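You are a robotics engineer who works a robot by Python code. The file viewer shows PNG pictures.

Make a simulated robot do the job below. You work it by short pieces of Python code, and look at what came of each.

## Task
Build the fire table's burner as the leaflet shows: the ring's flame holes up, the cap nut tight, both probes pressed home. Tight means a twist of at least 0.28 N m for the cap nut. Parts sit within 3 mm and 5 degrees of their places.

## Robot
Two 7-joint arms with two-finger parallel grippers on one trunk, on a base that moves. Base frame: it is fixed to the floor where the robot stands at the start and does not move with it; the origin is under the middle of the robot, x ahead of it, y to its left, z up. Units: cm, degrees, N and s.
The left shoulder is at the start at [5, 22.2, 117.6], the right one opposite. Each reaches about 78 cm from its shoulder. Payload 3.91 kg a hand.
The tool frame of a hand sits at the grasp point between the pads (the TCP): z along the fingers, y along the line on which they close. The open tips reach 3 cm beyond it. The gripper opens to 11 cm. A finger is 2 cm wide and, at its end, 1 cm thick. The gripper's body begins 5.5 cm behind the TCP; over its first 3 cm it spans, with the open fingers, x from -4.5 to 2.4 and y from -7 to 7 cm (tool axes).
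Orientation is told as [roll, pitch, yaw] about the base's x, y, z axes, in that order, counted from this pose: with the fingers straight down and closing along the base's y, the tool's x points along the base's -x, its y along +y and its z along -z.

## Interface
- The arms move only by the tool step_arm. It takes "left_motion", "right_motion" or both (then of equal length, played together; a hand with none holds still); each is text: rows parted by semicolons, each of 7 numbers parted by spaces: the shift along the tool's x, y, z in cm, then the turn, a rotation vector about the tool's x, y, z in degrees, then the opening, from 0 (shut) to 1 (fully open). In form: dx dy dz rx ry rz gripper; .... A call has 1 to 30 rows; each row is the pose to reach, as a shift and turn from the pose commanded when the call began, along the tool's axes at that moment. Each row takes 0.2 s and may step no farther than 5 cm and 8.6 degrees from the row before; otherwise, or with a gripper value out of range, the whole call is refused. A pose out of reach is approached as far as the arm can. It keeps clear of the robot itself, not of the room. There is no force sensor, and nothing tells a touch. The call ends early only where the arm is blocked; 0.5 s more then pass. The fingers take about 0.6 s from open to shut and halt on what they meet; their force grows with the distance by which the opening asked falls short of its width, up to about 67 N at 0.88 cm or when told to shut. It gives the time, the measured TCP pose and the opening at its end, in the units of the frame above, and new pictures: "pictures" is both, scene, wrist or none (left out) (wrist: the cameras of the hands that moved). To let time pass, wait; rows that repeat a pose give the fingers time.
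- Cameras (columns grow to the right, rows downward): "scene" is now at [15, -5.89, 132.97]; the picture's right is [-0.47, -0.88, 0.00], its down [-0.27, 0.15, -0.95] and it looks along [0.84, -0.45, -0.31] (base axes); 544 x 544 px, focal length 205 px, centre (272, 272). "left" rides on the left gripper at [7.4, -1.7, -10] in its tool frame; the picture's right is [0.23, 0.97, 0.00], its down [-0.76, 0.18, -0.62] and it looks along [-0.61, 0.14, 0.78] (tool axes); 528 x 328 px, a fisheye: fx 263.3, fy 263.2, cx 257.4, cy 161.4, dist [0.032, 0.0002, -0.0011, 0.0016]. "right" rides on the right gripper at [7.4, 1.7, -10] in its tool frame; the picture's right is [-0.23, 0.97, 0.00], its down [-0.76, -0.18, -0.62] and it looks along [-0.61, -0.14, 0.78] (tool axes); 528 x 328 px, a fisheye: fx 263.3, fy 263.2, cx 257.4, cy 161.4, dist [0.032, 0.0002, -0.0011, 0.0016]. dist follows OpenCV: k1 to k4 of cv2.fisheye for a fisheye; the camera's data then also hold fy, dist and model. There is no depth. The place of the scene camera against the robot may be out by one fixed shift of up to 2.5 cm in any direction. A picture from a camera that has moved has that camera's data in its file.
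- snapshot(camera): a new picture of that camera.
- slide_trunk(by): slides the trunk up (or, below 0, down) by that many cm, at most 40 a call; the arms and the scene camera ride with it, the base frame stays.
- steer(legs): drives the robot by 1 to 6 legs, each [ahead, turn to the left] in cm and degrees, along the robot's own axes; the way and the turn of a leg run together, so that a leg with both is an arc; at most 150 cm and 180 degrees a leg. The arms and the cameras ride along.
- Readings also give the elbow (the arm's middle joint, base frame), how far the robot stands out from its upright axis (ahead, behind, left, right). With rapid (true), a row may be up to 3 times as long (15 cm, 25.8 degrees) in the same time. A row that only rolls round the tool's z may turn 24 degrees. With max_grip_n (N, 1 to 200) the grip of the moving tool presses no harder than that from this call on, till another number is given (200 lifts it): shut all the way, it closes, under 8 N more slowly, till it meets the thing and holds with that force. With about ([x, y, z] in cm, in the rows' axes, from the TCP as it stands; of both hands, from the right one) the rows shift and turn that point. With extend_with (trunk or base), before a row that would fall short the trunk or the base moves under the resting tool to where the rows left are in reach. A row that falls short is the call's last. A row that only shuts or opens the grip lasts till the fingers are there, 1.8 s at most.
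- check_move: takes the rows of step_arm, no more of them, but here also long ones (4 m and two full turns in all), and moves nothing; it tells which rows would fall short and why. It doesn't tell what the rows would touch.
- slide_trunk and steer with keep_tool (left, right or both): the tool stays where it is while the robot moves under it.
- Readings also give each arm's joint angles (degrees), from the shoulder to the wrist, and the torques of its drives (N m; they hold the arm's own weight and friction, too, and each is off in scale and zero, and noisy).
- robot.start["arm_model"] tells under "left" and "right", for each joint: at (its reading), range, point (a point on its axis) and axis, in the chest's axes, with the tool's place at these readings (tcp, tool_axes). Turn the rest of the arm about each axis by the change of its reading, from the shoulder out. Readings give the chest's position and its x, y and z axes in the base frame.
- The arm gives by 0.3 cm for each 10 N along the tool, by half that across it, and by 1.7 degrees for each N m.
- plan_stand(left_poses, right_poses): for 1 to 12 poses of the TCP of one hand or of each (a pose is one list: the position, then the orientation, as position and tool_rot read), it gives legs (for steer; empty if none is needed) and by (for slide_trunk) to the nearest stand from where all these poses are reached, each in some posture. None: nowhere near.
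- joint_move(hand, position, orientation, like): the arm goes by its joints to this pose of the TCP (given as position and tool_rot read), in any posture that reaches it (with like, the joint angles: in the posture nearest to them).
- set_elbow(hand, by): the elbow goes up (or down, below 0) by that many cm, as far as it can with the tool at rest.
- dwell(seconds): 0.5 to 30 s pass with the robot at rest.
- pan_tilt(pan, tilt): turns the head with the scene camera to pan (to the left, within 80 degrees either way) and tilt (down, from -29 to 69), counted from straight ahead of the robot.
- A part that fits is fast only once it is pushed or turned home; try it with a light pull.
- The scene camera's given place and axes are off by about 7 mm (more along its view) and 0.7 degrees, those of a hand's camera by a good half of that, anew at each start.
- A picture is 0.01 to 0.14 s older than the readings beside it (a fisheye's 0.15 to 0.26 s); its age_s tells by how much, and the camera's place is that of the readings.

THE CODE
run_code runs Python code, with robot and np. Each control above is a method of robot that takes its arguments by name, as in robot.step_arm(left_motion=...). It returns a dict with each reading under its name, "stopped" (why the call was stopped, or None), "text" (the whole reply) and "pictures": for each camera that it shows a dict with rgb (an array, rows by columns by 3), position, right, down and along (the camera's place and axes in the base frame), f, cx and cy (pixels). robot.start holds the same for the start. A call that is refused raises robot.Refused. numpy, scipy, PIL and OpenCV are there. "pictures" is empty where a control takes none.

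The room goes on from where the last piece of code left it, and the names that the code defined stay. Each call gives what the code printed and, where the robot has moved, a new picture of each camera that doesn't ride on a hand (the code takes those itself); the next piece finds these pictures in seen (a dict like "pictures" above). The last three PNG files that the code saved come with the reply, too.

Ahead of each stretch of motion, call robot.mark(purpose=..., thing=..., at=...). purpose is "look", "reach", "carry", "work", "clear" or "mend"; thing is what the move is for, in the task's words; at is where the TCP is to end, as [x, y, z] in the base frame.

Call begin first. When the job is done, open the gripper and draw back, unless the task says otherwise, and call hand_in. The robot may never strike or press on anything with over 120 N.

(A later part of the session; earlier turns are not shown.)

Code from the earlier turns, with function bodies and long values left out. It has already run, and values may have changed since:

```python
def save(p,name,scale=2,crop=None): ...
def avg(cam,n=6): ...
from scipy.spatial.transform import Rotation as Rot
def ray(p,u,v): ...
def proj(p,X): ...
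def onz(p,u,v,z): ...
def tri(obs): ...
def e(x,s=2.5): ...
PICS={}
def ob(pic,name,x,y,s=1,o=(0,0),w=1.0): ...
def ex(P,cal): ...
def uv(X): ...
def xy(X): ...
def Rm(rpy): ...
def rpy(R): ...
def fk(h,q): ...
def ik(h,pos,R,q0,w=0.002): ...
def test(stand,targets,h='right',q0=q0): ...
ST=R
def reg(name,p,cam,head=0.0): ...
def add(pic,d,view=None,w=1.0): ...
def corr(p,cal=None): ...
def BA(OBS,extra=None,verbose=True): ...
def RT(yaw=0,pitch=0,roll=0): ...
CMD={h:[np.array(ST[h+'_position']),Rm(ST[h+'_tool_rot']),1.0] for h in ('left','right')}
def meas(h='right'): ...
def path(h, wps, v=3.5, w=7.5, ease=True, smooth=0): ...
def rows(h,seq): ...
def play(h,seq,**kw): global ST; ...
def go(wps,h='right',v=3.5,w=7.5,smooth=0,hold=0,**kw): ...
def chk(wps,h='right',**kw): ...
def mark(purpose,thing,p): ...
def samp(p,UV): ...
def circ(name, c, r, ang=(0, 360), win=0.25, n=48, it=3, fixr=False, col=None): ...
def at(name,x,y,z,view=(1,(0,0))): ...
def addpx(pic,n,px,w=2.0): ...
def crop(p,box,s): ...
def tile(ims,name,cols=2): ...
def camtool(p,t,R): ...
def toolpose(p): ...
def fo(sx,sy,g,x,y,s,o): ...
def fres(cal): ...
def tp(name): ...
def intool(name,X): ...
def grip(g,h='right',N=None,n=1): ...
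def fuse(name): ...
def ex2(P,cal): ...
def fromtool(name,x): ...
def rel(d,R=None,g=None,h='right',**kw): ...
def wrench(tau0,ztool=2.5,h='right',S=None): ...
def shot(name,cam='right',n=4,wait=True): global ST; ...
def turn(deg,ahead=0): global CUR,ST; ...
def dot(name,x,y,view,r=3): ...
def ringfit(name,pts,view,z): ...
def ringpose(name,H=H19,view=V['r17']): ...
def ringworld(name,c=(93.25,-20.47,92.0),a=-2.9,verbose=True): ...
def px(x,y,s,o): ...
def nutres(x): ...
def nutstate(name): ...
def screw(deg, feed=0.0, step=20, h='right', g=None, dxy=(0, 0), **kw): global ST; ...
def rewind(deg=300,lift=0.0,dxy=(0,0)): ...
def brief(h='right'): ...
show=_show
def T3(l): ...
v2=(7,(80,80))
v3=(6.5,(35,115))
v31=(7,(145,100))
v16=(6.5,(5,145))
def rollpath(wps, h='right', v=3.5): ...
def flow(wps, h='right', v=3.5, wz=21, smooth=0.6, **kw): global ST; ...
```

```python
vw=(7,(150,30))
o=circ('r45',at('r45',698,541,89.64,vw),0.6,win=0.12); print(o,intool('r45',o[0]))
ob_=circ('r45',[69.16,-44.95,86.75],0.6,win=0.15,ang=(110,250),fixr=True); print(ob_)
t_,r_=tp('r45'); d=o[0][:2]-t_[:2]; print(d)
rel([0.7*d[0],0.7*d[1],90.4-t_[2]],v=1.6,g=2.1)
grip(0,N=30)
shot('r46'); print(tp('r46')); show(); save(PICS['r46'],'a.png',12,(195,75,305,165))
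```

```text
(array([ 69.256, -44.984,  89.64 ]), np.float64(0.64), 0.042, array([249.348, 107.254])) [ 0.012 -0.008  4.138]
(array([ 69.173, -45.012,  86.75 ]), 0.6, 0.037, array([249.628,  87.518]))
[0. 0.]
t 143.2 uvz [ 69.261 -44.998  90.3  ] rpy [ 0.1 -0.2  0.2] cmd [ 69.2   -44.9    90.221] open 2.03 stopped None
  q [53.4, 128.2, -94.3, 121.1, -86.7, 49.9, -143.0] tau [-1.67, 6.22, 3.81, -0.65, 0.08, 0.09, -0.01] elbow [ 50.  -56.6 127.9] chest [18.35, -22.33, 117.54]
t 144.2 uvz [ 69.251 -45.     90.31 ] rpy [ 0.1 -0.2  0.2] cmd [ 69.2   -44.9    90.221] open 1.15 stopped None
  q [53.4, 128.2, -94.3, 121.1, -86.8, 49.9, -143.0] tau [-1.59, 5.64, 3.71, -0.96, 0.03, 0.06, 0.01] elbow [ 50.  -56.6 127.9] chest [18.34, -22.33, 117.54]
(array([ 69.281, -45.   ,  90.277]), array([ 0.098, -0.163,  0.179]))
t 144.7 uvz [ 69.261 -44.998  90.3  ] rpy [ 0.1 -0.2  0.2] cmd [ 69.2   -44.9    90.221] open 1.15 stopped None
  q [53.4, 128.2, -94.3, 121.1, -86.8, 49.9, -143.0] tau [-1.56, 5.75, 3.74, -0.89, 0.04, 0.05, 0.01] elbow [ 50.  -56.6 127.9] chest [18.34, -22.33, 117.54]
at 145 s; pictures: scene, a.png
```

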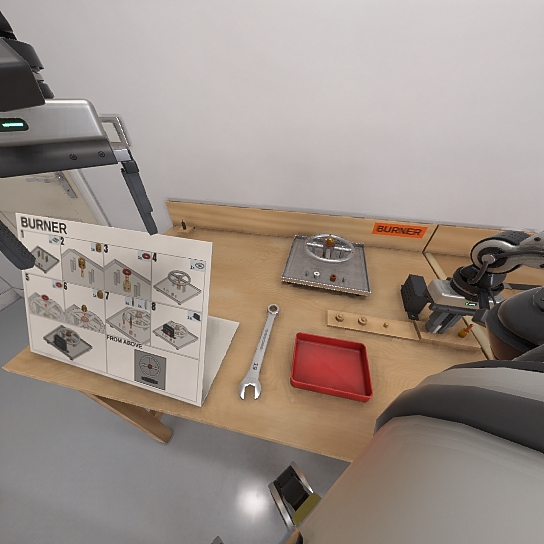

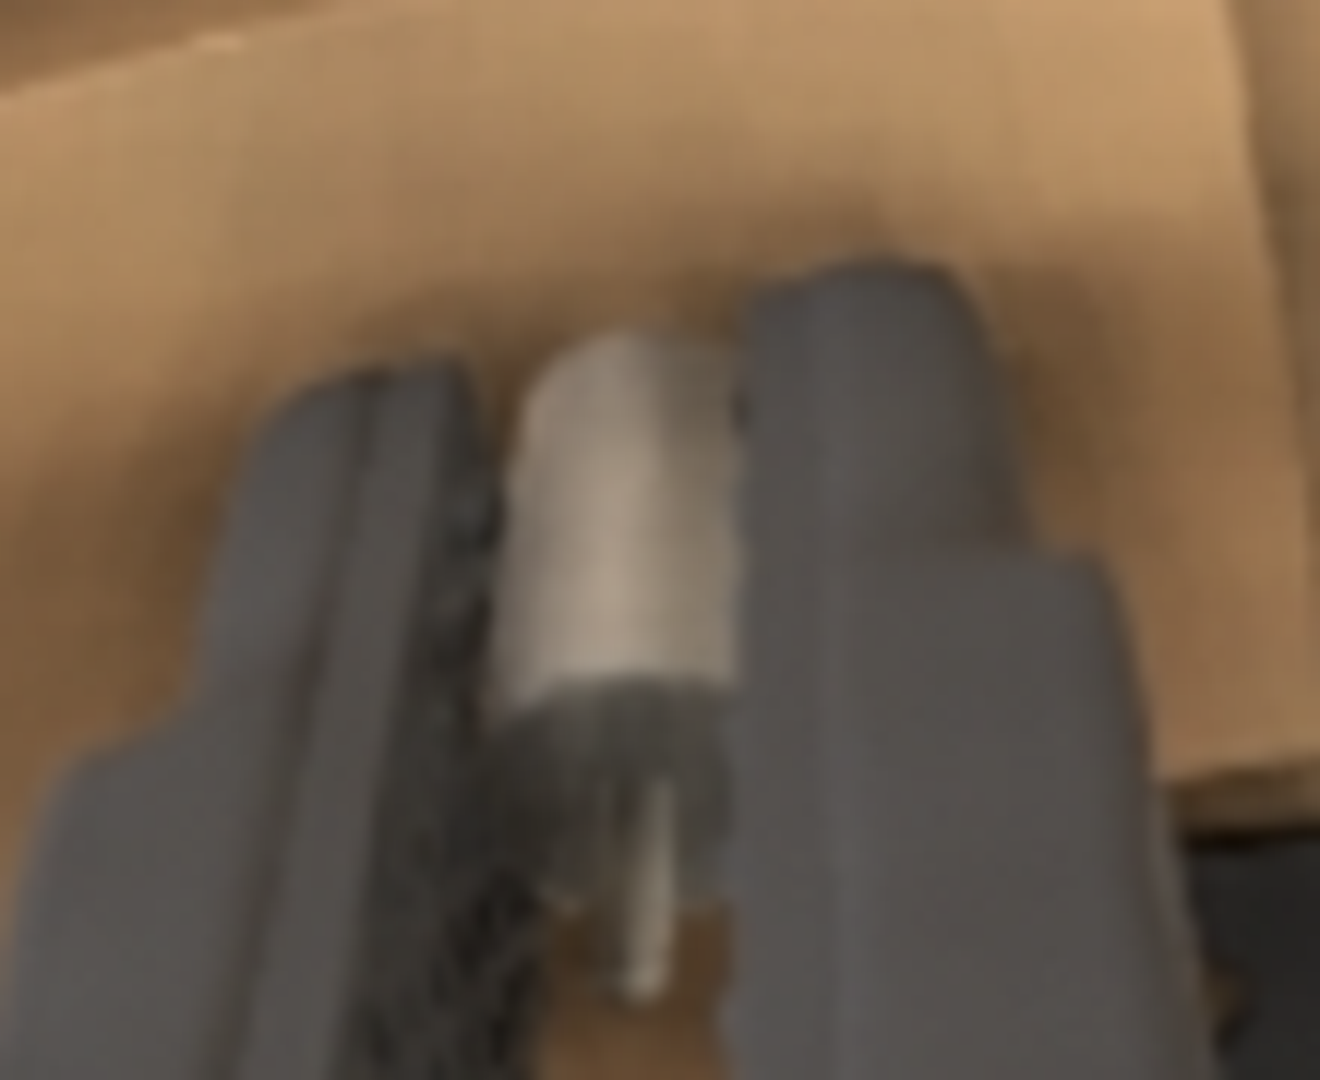

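```python
mark('carry','white probe',[82.4,-17.4,92.2])
wp=[([69.2,-44.9,94.5],None,None),([72,-36,96.5],None,None),([82.45,-17.4,96.2],RT(0),None)]
chk(wp); go(wp,smooth=0.5,v=3.0)
shot('r47'); print(tp('r47')); TAU0=np.array(ST['right_joint torques']); save(PICS['r47'],'a.png',10,(185,50,315,170)); save(PICS['r47'],'b.png',2.5)
```

```text
every row is in reach
t 147.9 uvz [ 82.276 -17.319  96.22 ] rpy [ 0.  -0.1  0.1] cmd [ 82.45 -17.4   96.2 ] open 1.14 stopped None
  q [54.1, 72.6, -50.4, 95.6, -99.7, 95.7, -114.9] tau [9.46, 5.12, 5.08, 0.62, -0.04, 0.08, 0.03] elbow [ 68.3 -42.7 112.8] chest [18.36, -22.41, 117.68]
(array([ 82.28 , -17.358,  96.197]), array([ 0.126, -0.184,  0.168]))
at 148 s; pictures: scene, a.png, b.png
```

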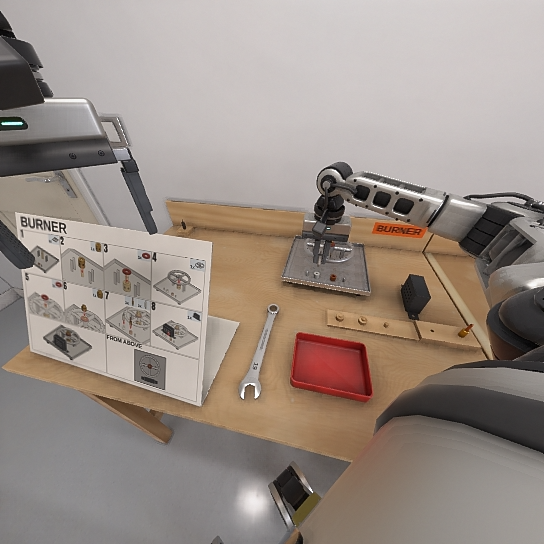

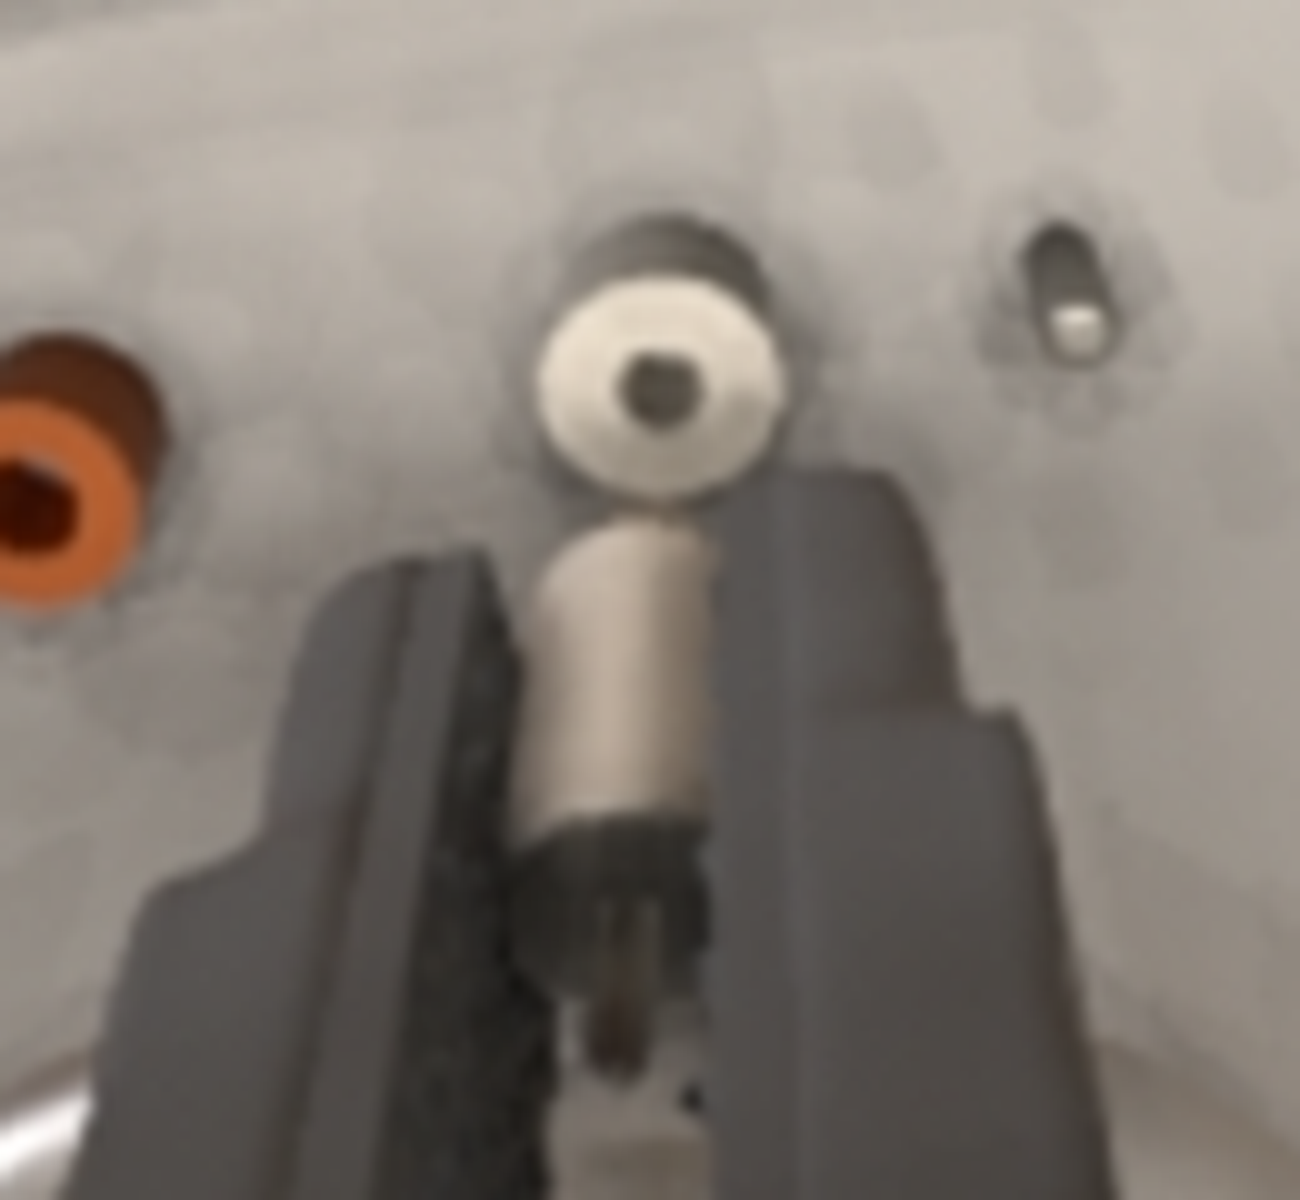

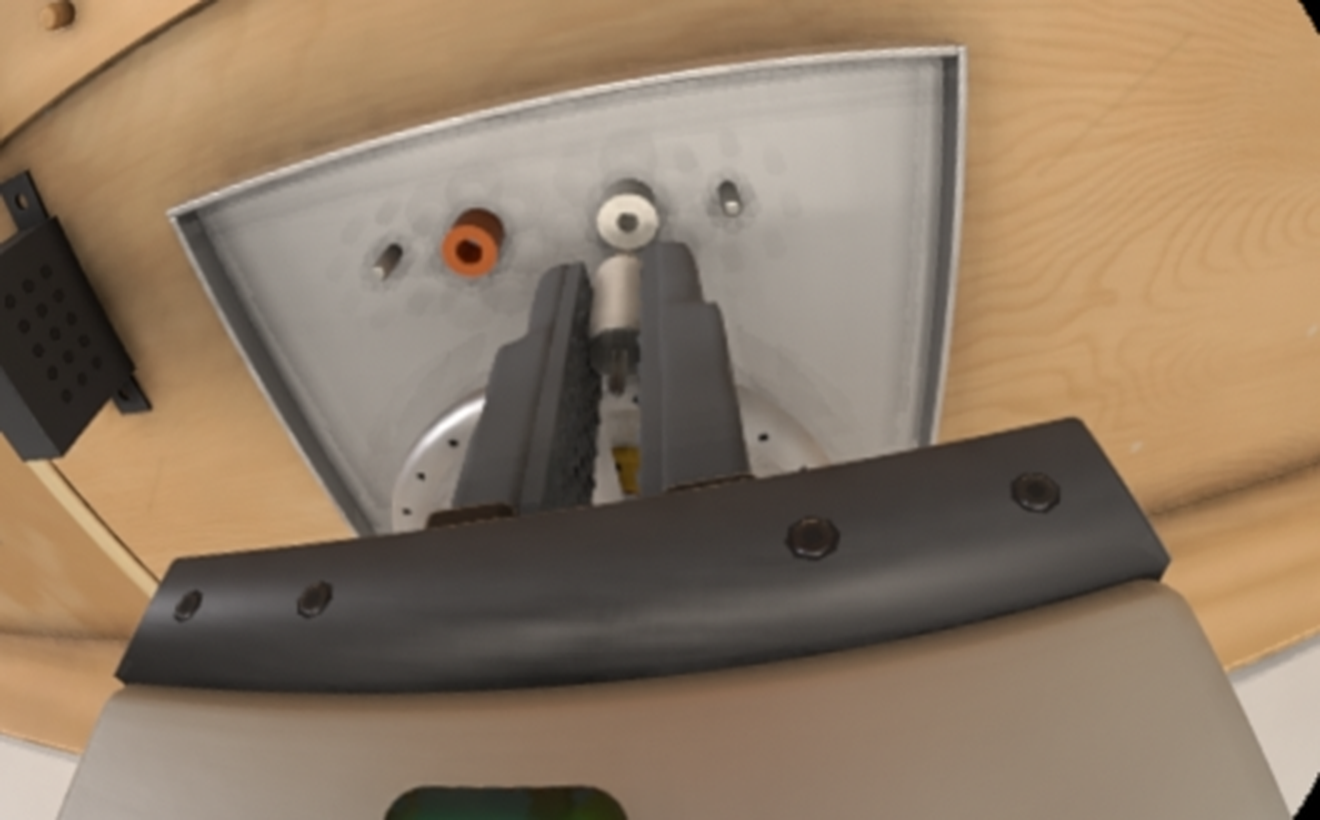

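```python
vw=(10,(185,50))
ws=circ('r47',at('r47',660,389,88.6,vw),0.3,win=0.12); print('hole',ws)
print('outer',circ('r47',ws[0],0.86,win=0.12,ang=(60,300)))
bs=circ('r47',at('r47',470,250,88.6,(2.5,(0,0))),0.4,win=0.12); print('brown',bs)
# ring-corrected copies of pictures: shift camera so that the ring sits at its mean place
RM=np.array([93.23,-20.48,92.08])
def anchored(k):
    RW=ringworld(k,verbose=False,a=-3.5); p=corr(PICS[k]); p['position']=p['position']+xy(RM-RW[:3]); return p
A={k:anchored(k) for k in ['r23','r35','r36','r42']}
w35=circ('r35',at('r35',20,687,88.6,(5,(130,0))),0.3,win=0.15)
X,r=tri([(A['r36'],394.639,23.22),(A['r42'],361.295,158.05),(A['r35'],*w35[3]),(corr(PICS['r47']),*ws[3]),(corr(PICS['r2']),*px(1080,401,2.5,(0,0)))]); print(uv(X),r)
X,r=tri([(A['r23'],109.876,42.484),(A['r42'],392.55,113.768),(corr(PICS['r47']),*bs[3]),(corr(PICS['r2']),*px(1333,831,5,(130,0)))]); print(uv(X),r)
for nm,z,ang in [('bottom',3.53,(125,250)),('top',0.64,(130,250)),('topfar',0.64,(-80,-25))]:
    for k in ['r46','r47']:
        o=circ(k,fromtool(k,[0,0,z]),0.62,win=0.15,ang=ang,fixr=True); print(nm,k,intool(k,o[0]),o[2])
print(intool('r47',ws[0]))
save(PICS['r47'],'a.png',30,(235,80,265,115))
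```

```text
hole (array([ 82.516, -17.405,  88.6  ]), np.float64(0.3), 0.009, array([250.604,  88.483]))
outer (array([ 82.516, -17.407,  88.6  ]), np.float64(0.865), 0.01, array([250.576,  88.488]))
brown (array([ 82.244, -22.226,  88.6  ]), np.float64(0.395), 0.021, array([187.109, 100.326]))
[ 82.412 -17.435  88.66 ] [[-0.3, -0.2], [-0.8, -0.4], [-0.3, 0.2], [-0.8, -0.9], [0.5, 0.4]]
[ 82.143 -22.12   88.56 ] [[-1.7, 3.6], [-2.1, -0.1], [0.9, -1.8], [0.8, -0.2]]
bottom r46 [ 0.033 -0.049  3.53 ] 0.03
bottom r47 [ 0.057 -0.011  3.53 ] 0.009
top r46 [-0.045 -0.184  0.64 ] 0.057
top r47 [-0.073 -0.023  0.64 ] 0.046
topfar r46 [-0.064 -0.07   0.64 ] 0.041
topfar r47 [-0.083 -0.05   0.64 ] 0.044
[-0.211 -0.064  7.598]
at 148 s; pictures: a.png
```

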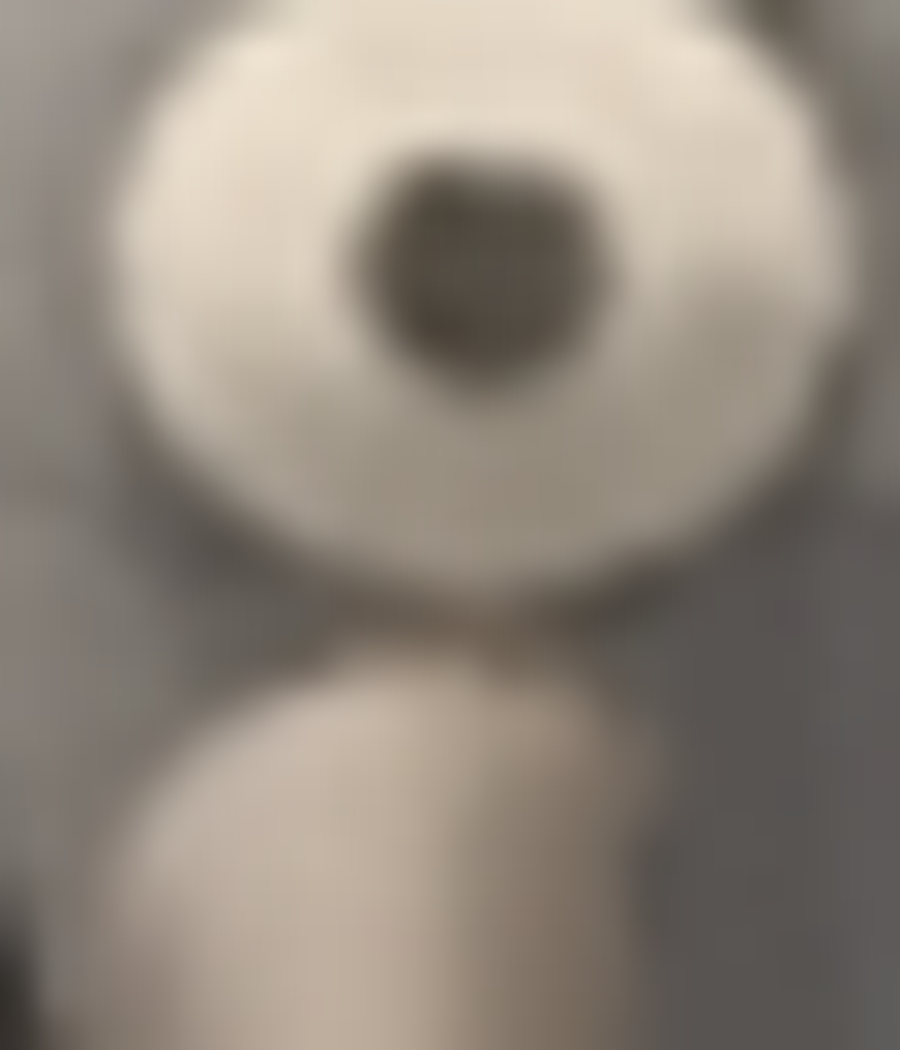

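```python
PT=np.array([0.01,-0.01,4.6])
pw=fromtool('r47',PT); d=np.array([82.50,-17.40])-pw[:2]; print(d)
rel([d[0],d[1],93.7-tp('r47')[0][2]],v=1.2)
def sock(name,c,z=88.63,ang=(100,260)):
    o=circ(name,[c[0],c[1],z],0.865,win=0.2,ang=ang,fixr=True); pw=fromtool(name,PT); print('socket',o,'pin',pw,'d',o[0]-pw); return o[0]-pw
shot('r48'); print(tp('r48')); TAU0=np.array(ST['right_joint torques']); d=sock('r48',[82.45,-17.4])
save(PICS['r48'],'a.png',10,(185,50,315,170))
```

```text
[ 0.215 -0.042]
t 149.7 uvz [ 82.508 -17.558  93.77 ] rpy [-0.2 -0.1  0.2] cmd [ 82.665 -17.442  93.703] open 1.14 stopped None
  q [55.1, 73.1, -55.8, 94.5, -99.6, 91.2, -115.5] tau [9.62, 4.51, 5.16, 0.54, 0.04, 0.09, 0.03] elbow [ 68.4 -42.7 112.5] chest [18.34, -22.38, 117.38]
(array([ 82.514, -17.538,  93.777]), array([-0.083, -0.09 ,  0.232]))
socket (array([ 82.467, -17.449,  88.63 ]), 0.865, 0.009, array([251.205,  99.149])) pin [ 82.511 -17.555  89.177] d [-0.045  0.106 -0.547]
at 150 s; pictures: scene, a.png
```

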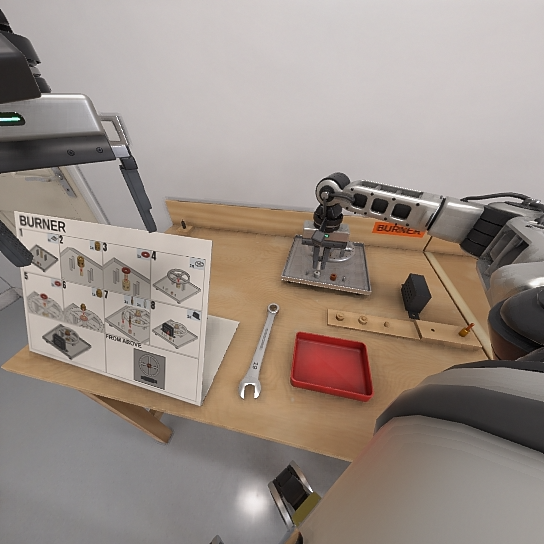

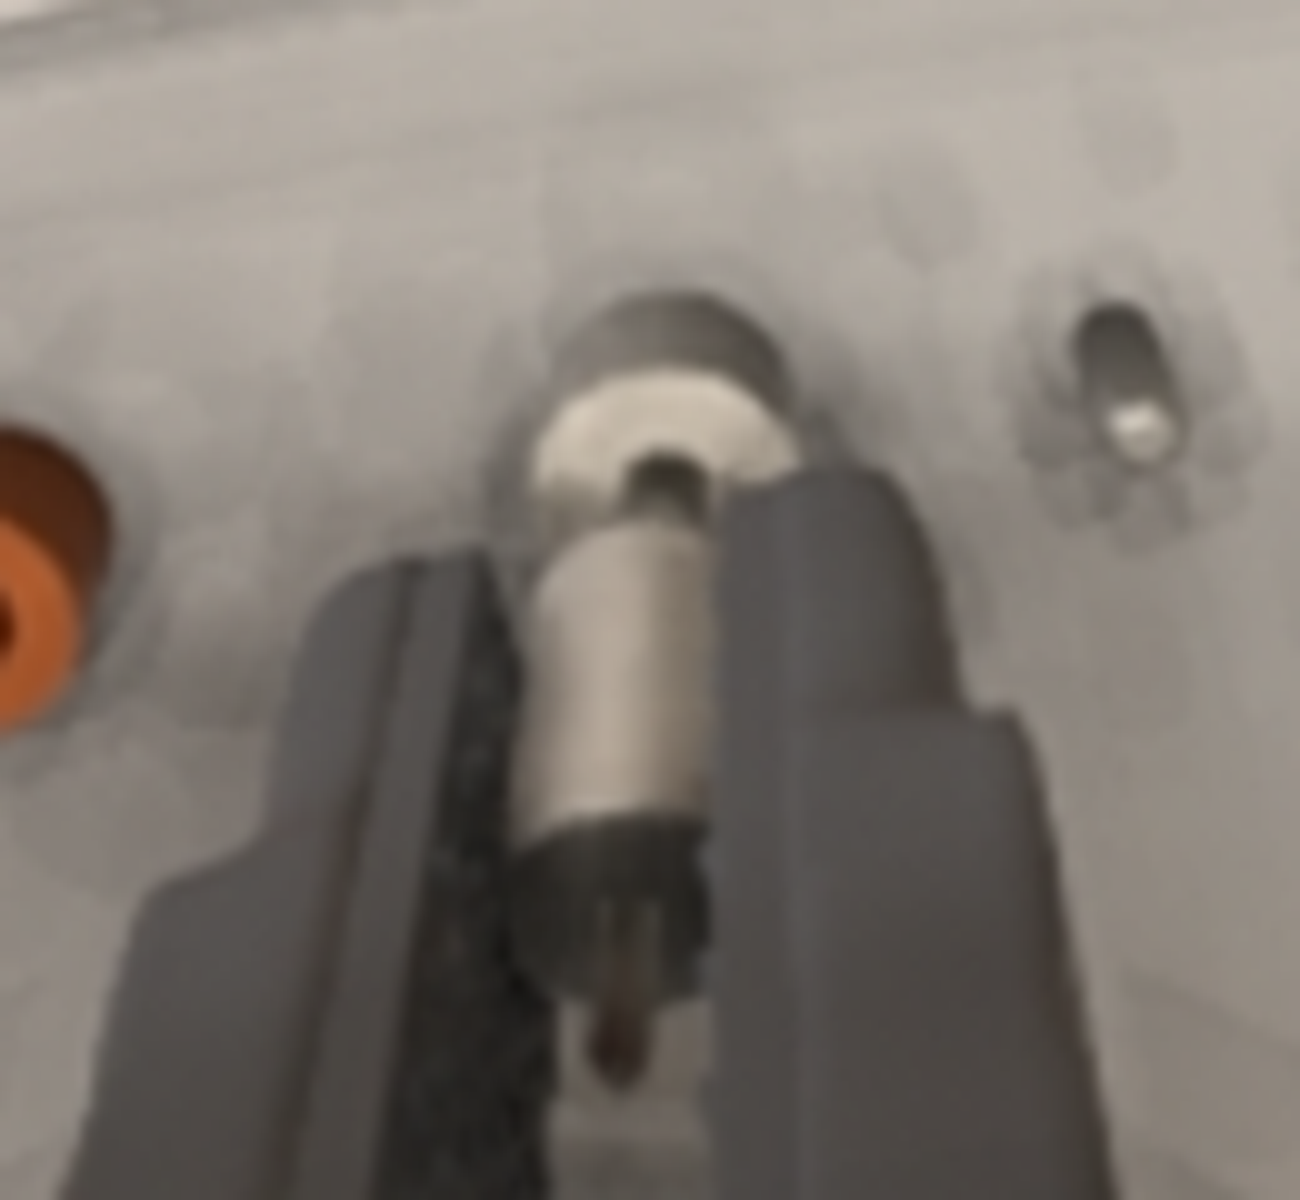

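```python
c=uv(CMD['right'][0])
go([(c+[-0.04,0.09,-0.3],None,None),(c+[-0.04,0.09,-0.95],None,None)],v=0.33)
shot('r49'); print(tp('r49'),wrench(TAU0,4.6),ST['right_joint torques']); d=sock('r49',[82.45,-17.4],ang=(120,250))
save(PICS['r49'],'a.png',10,(185,50,315,170))
```

```text
t 151.6 uvz [ 82.402 -17.437  92.75 ] rpy [-0.2 -0.1  0.2] cmd [ 82.625 -17.352  92.753] open 1.14 stopped None
  q [54.3, 72.5, -56.3, 94.0, -100.3, 90.1, -115.4] tau [9.66, 4.1, 5.14, 0.57, 0.07, -0.13, 0.03] elbow [ 68.3 -42.5 112.1] chest [18.33, -22.4, 117.38]
(array([ 82.408, -17.438,  92.774]), array([-0.094, -0.122,  0.333])) (array([-0.1, -0.7,  0.2]), np.float64(0.01)) [9.01, 5.28, 5.25, 0.76, 0.1, -0.13, 0.01]
socket (array([ 82.36, -17.49,  88.63]), 0.865, 0.01, array([248.571, 106.707])) pin [ 82.408 -17.456  88.174] d [-0.047 -0.035  0.456]
at 152 s; pictures: scene, a.png
```

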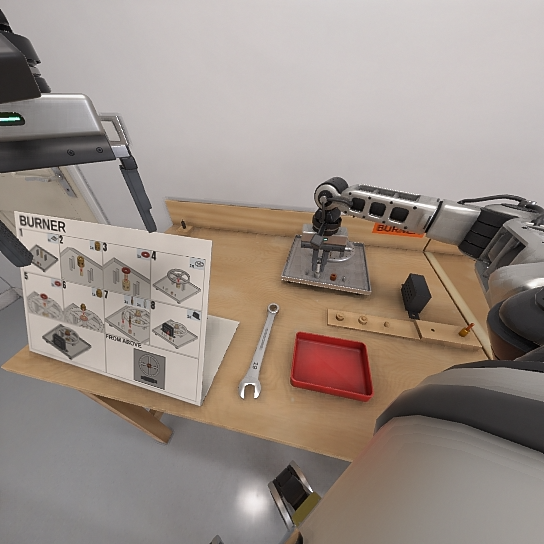

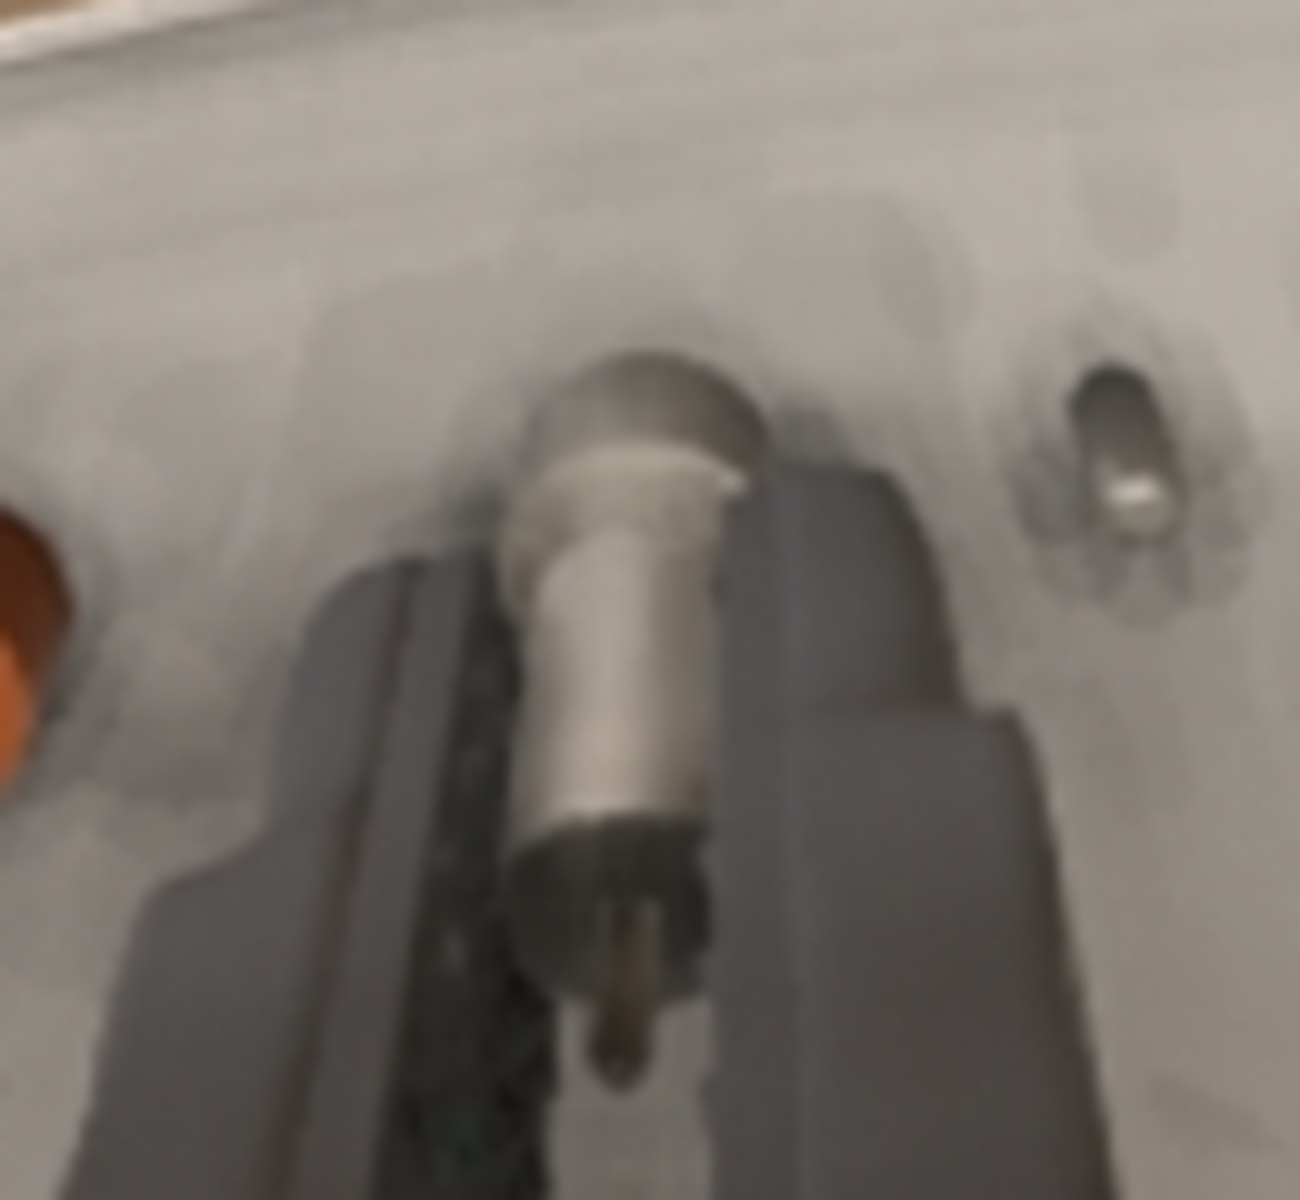

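```python
mark('work','white probe',[82.4,-17.45,92.2])
def st(name,c):
    shot(name); print(tp(name)[0],'cmd',uv(CMD['right'][0]),wrench(TAU0,4.6),ST['right_joint torques'],ST['right_opening'])
rel([-0.03,-0.02,-0.6],v=0.3); st('r50',0)
rel([0,0,-0.5],v=0.25); st('r51',0)
tile([crop(PICS[k],(215,70,315,170),6.5) for k in ['r49','r50','r51']],'a.png')
```

```text
t 153.1 uvz [ 82.563 -17.323  92.25 ] rpy [-0.3 -0.1  0.2] cmd [ 82.595 -17.372  92.153] open 1.14 stopped None
  q [53.9, 72.3, -56.5, 93.8, -100.5, 89.6, -115.4] tau [9.06, 4.41, 5.17, 1.09, 0.09, -0.5, 0.04] elbow [ 68.6 -42.4 111.9] chest [18.34, -22.41, 117.38]
[ 82.529 -17.327  92.271] cmd [ 82.595 -17.372  92.153] (array([-0.3, -2.1,  0.9]), np.float64(0.02)) [9.37, 4.1, 5.31, 0.93, 0.19, -0.45, 0.02] 1.14
t 154.6 uvz [ 82.61  -17.405  92.21 ] rpy [-0.2 -0.1  0.2] cmd [ 82.595 -17.372  91.653] open 1.14 stopped None
  q [53.5, 72.4, -56.5, 93.6, -100.5, 89.0, -115.7] tau [6.54, 4.29, 3.78, 0.12, -0.2, -0.71, 0.0] elbow [ 68.4 -42.4 111.9] chest [18.24, -22.4, 117.38]
[ 82.582 -17.387  92.171] cmd [ 82.595 -17.372  91.653] (array([-2.3, -1.9,  7.5]), np.float64(-0.01)) [6.94, 3.96, 3.69, -0.01, -0.25, -0.61, -0.01] 1.14
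at 155 s; pictures: scene, a.png
```

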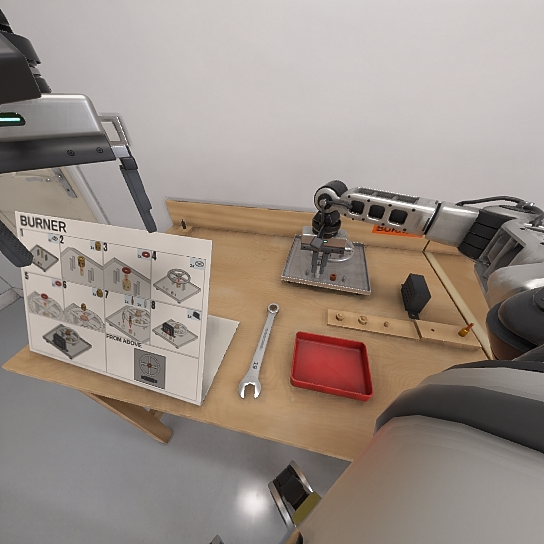

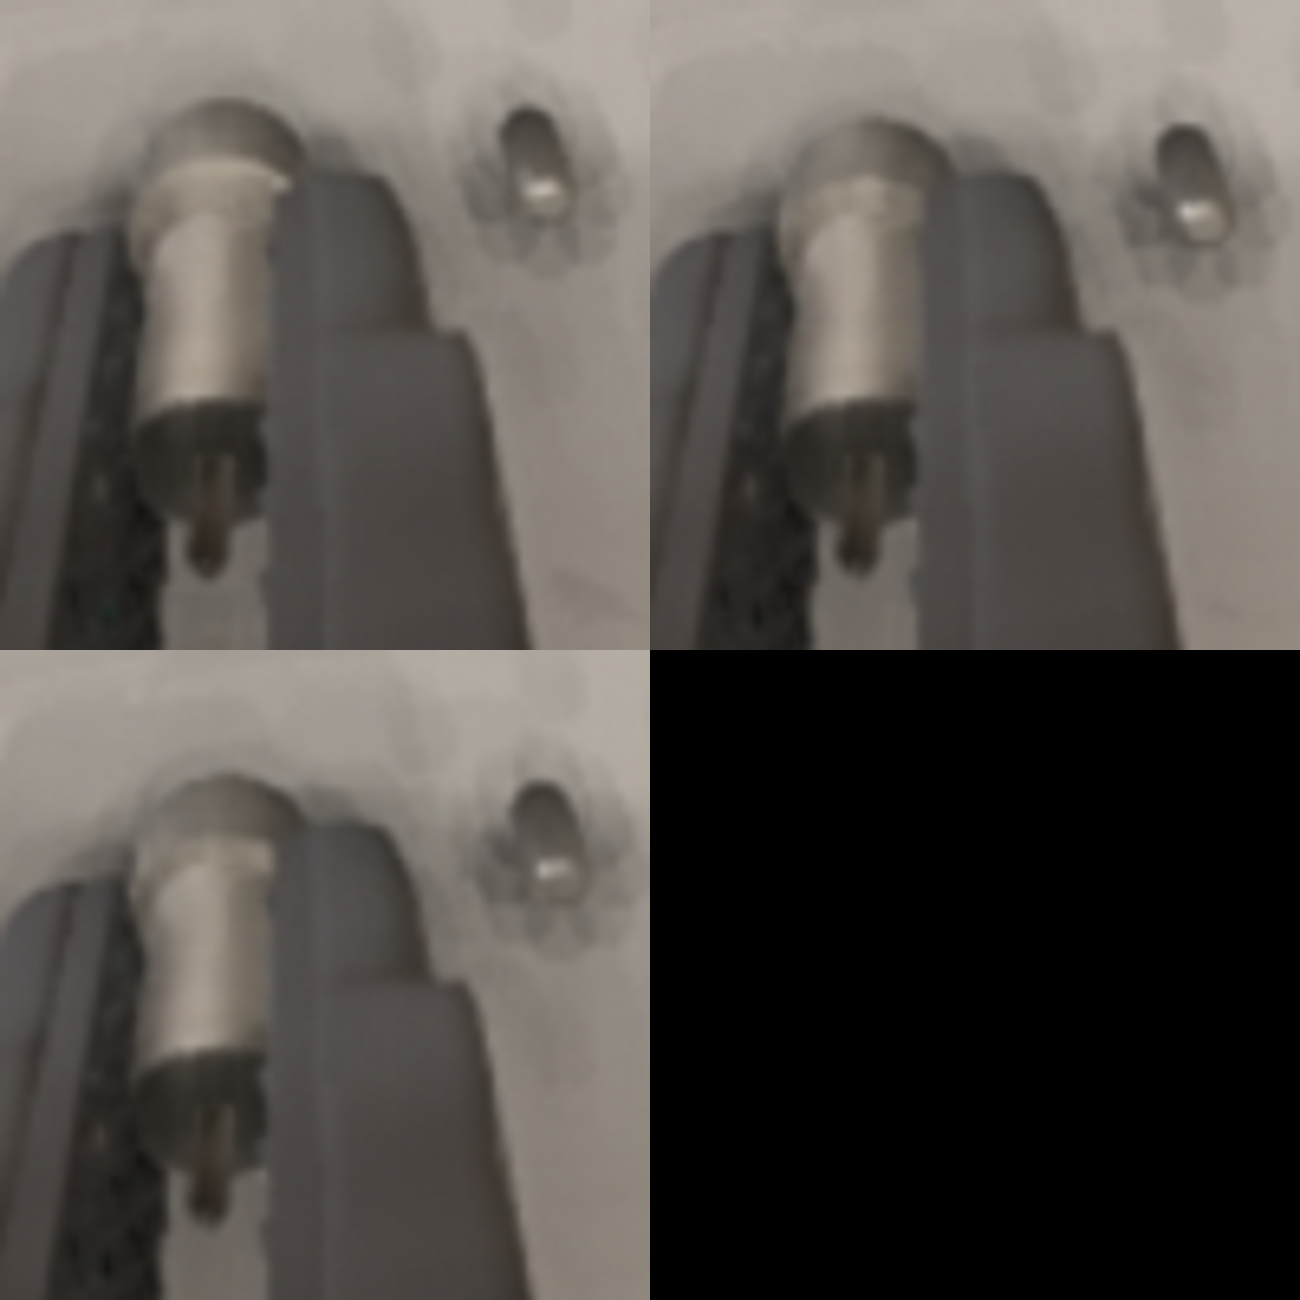

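```python
rel([-0.04,-0.03,-0.75],v=0.3); st('r52',0)
def prof(k):
    p=PICS[k]; vv=np.arange(84,108,0.5); uu=250.5-(vv-84)*0.07
    return samp(p,np.c_[uu,vv]).mean(1)
for k in ['r50','r51','r52']:
    g=np.gradient(prof(k)); print(k,np.round(g,0).astype(int).tolist())
tile([crop(PICS[k],(225,80,285,150),10) for k in ['r51','r52']],'a.png')
```

```text
t 156.3 uvz [ 82.59  -17.409  92.2  ] rpy [ 0.1 -0.4  0.2] cmd [ 82.555 -17.402  90.903] open 1.14 stopped None
  q [53.3, 72.4, -56.5, 93.6, -100.7, 88.6, -115.7] tau [0.83, 1.08, 0.36, -0.73, -0.14, -0.94, 0.01] elbow [ 68.3 -42.7 112. ] chest [18.14, -22.22, 117.44]
[ 82.574 -17.42   92.168] cmd [ 82.555 -17.402  90.903] (array([-1.9, -3. , 20.1]), np.float64(0.01)) [1.57, 1.45, 0.29, -0.56, -0.03, -0.78, 0.01] 1.14
r50 [-1, -1, -1, -2, -4, -7, -10, -12, -10, -6, -1, 2, 2, 1, 1, 1, 1, 1, 0, 0, 0, 1, 1, 2, 5, 8, 10, 8, 3, -1, -2, -1, 0, 0, -1, -3, -4, -4, -1, 2, 2, 1, 1, 1, 1, 1, 1, 1]
r51 [-1, -1, -1, -1, -1, -1, -3, -7, -11, -13, -9, -4, 0, 1, 1, 1, 0, 0, 1, 1, 1, 1, 1, 0, 0, 1, 3, 5, 5, 5, 4, 3, 2, 2, 2, 1, -1, -2, 0, 2, 2, 2, 1, 0, 0, 0, 1, 1]
r52 [-1, -1, -1, -1, 0, -1, -3, -7, -11, -12, -9, -5, -2, 0, 1, 1, 1, 1, 1, 1, 1, 1, 1, 1, 0, 0, 2, 4, 6, 5, 4, 3, 1, 1, 2, 2, 0, -1, 0, 2, 2, 1, 0, 0, 0, 1, 0, 0]
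at 157 s; pictures: scene, a.png
```

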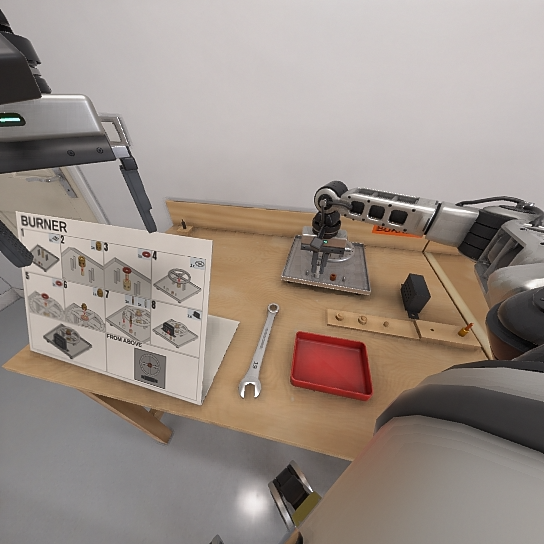

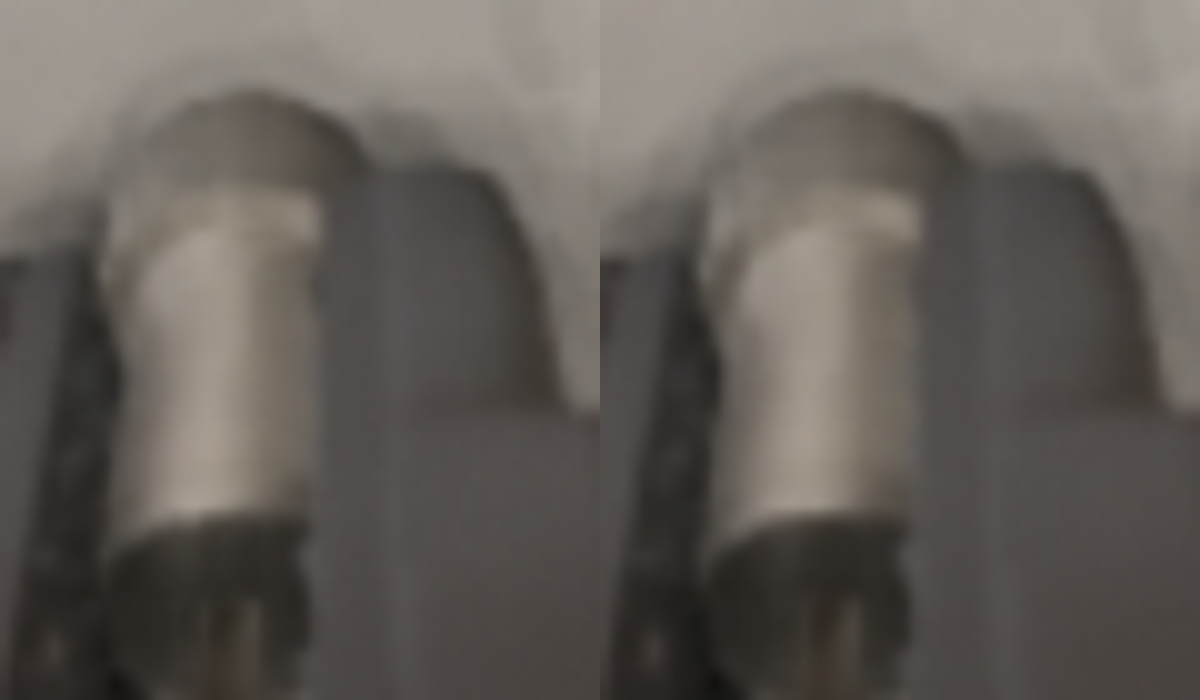

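```python
c=uv(CMD['right'][0])
rel([0.0,0.0,92.35-c[2]],v=0.5); st('r53',0)
for k in ['r52','r53']:
    g=np.gradient(prof(k)); print(k,np.round(g,0).astype(int).tolist())
tile([crop(PICS[k],(225,80,285,150),10) for k in ['r52','r53']],'a.png')
```

```text
t 158.1 uvz [ 82.608 -17.395  92.2  ] rpy [-0.1 -0.3  0.2] cmd [ 82.555 -17.402  92.35 ] open 1.14 stopped None
  q [53.5, 72.5, -56.4, 94.0, -100.6, 89.1, -115.3] tau [11.31, 4.4, 6.2, 1.21, 0.41, -0.25, -0.04] elbow [ 68.3 -42.7 112. ] chest [18.31, -22.44, 117.39]
[ 82.572 -17.448  92.177] cmd [ 82.555 -17.402  92.35 ] (array([ 0.8, -1.7, -3.6]), np.float64(0.01)) [11.09, 4.62, 6.29, 1.35, 0.37, -0.26, 0.01] 1.14
r52 [-1, -1, -1, -1, 0, -1, -3, -7, -11, -12, -9, -5, -2, 0, 1, 1, 1, 1, 1, 1, 1, 1, 1, 1, 0, 0, 2, 4, 6, 5, 4, 3, 1, 1, 2, 2, 0, -1, 0, 2, 2, 1, 0, 0, 0, 1, 0, 0]
r53 [-1, -1, -1, -1, -1, -1, -3, -7, -11, -12, -9, -3, 0, 1, 1, 2, 1, 0, 0, 1, 1, 1, 1, 0, 0, 1, 3, 6, 5, 4, 2, 2, 2, 2, 2, 2, 0, -1, 1, 2, 2, 1, 0, 0, 0, 0, 0, 0]
at 159 s; pictures: scene, a.png
```

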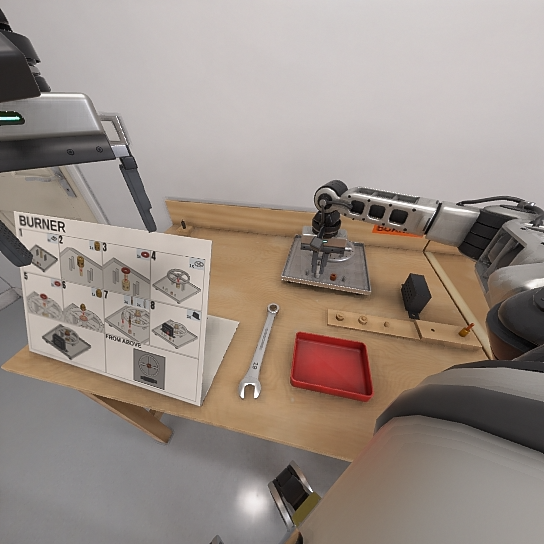

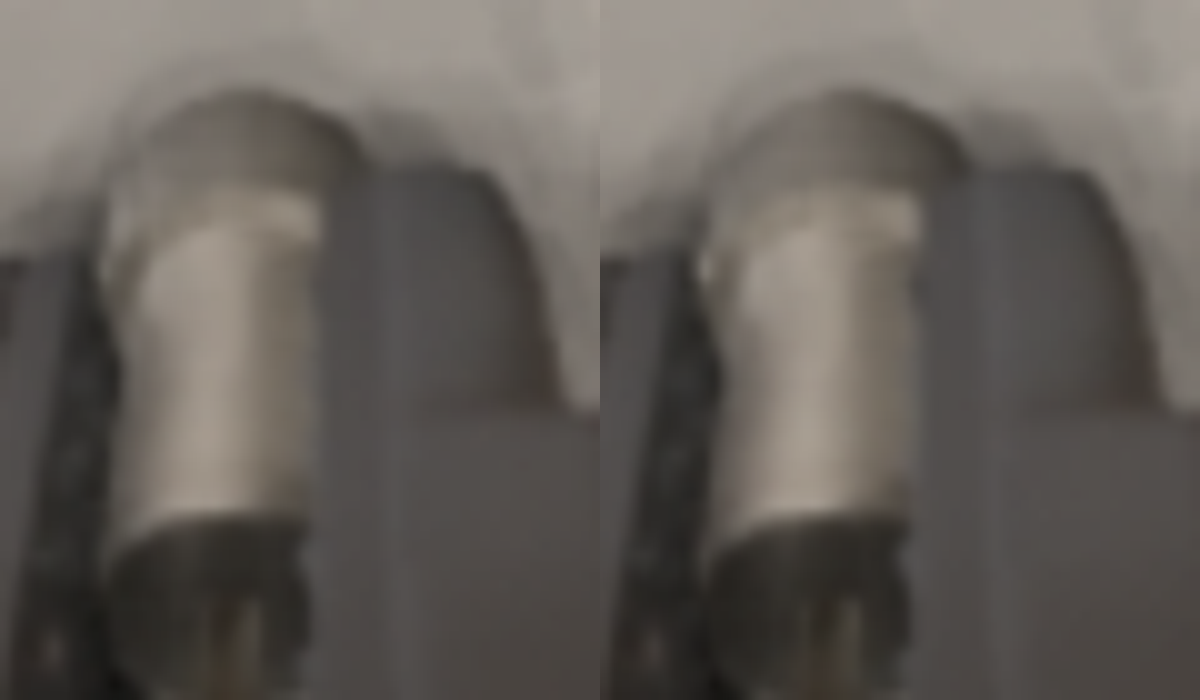

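```python
mark('clear','white probe',[82.5,-17.4,97])
grip(2.3)
mark('reach','brass probe',[69.15,-50.95,90.3])
wp=[([82.55,-17.4,97.3],None,2.3),([71,-47,97.3],None,2.3),([69.1,-50.85,93.9],RT(0),2.3)]
chk(wp); go(wp,smooth=0.5)
shot('r54'); print(tp('r54')); save(PICS['r54'],'a.png',10,(185,50,315,170))
```

```text
t 159.1 uvz [ 82.471 -17.474  92.44 ] rpy [ 0.  -0.4  0.2] cmd [ 82.555 -17.402  92.35 ] open 2.25 stopped None
  q [53.7, 72.6, -56.3, 94.1, -100.5, 89.3, -115.4] tau [9.28, 4.73, 4.98, 0.31, 0.1, 0.13, -0.02] elbow [ 68.3 -42.8 112.2] chest [18.29, -22.42, 117.41]
every row is in reach
t 162.5 uvz [ 69.168 -50.913  94.09 ] rpy [-0.1 -0.4  0.2] cmd [ 69.1  -50.85  93.9 ] open 2.25 stopped None
  q [57.4, 137.1, -93.8, 115.7, -78.2, 56.3, -159.5] tau [-3.69, 4.78, 4.28, -1.29, -0.03, 0.13, 0.04] elbow [ 45.4 -57.8 128.7] chest [18.22, -22.41, 117.71]
(array([ 69.179, -50.854,  94.081]), array([-0.112, -0.247,  0.235]))
at 163 s; pictures: scene, a.png
```

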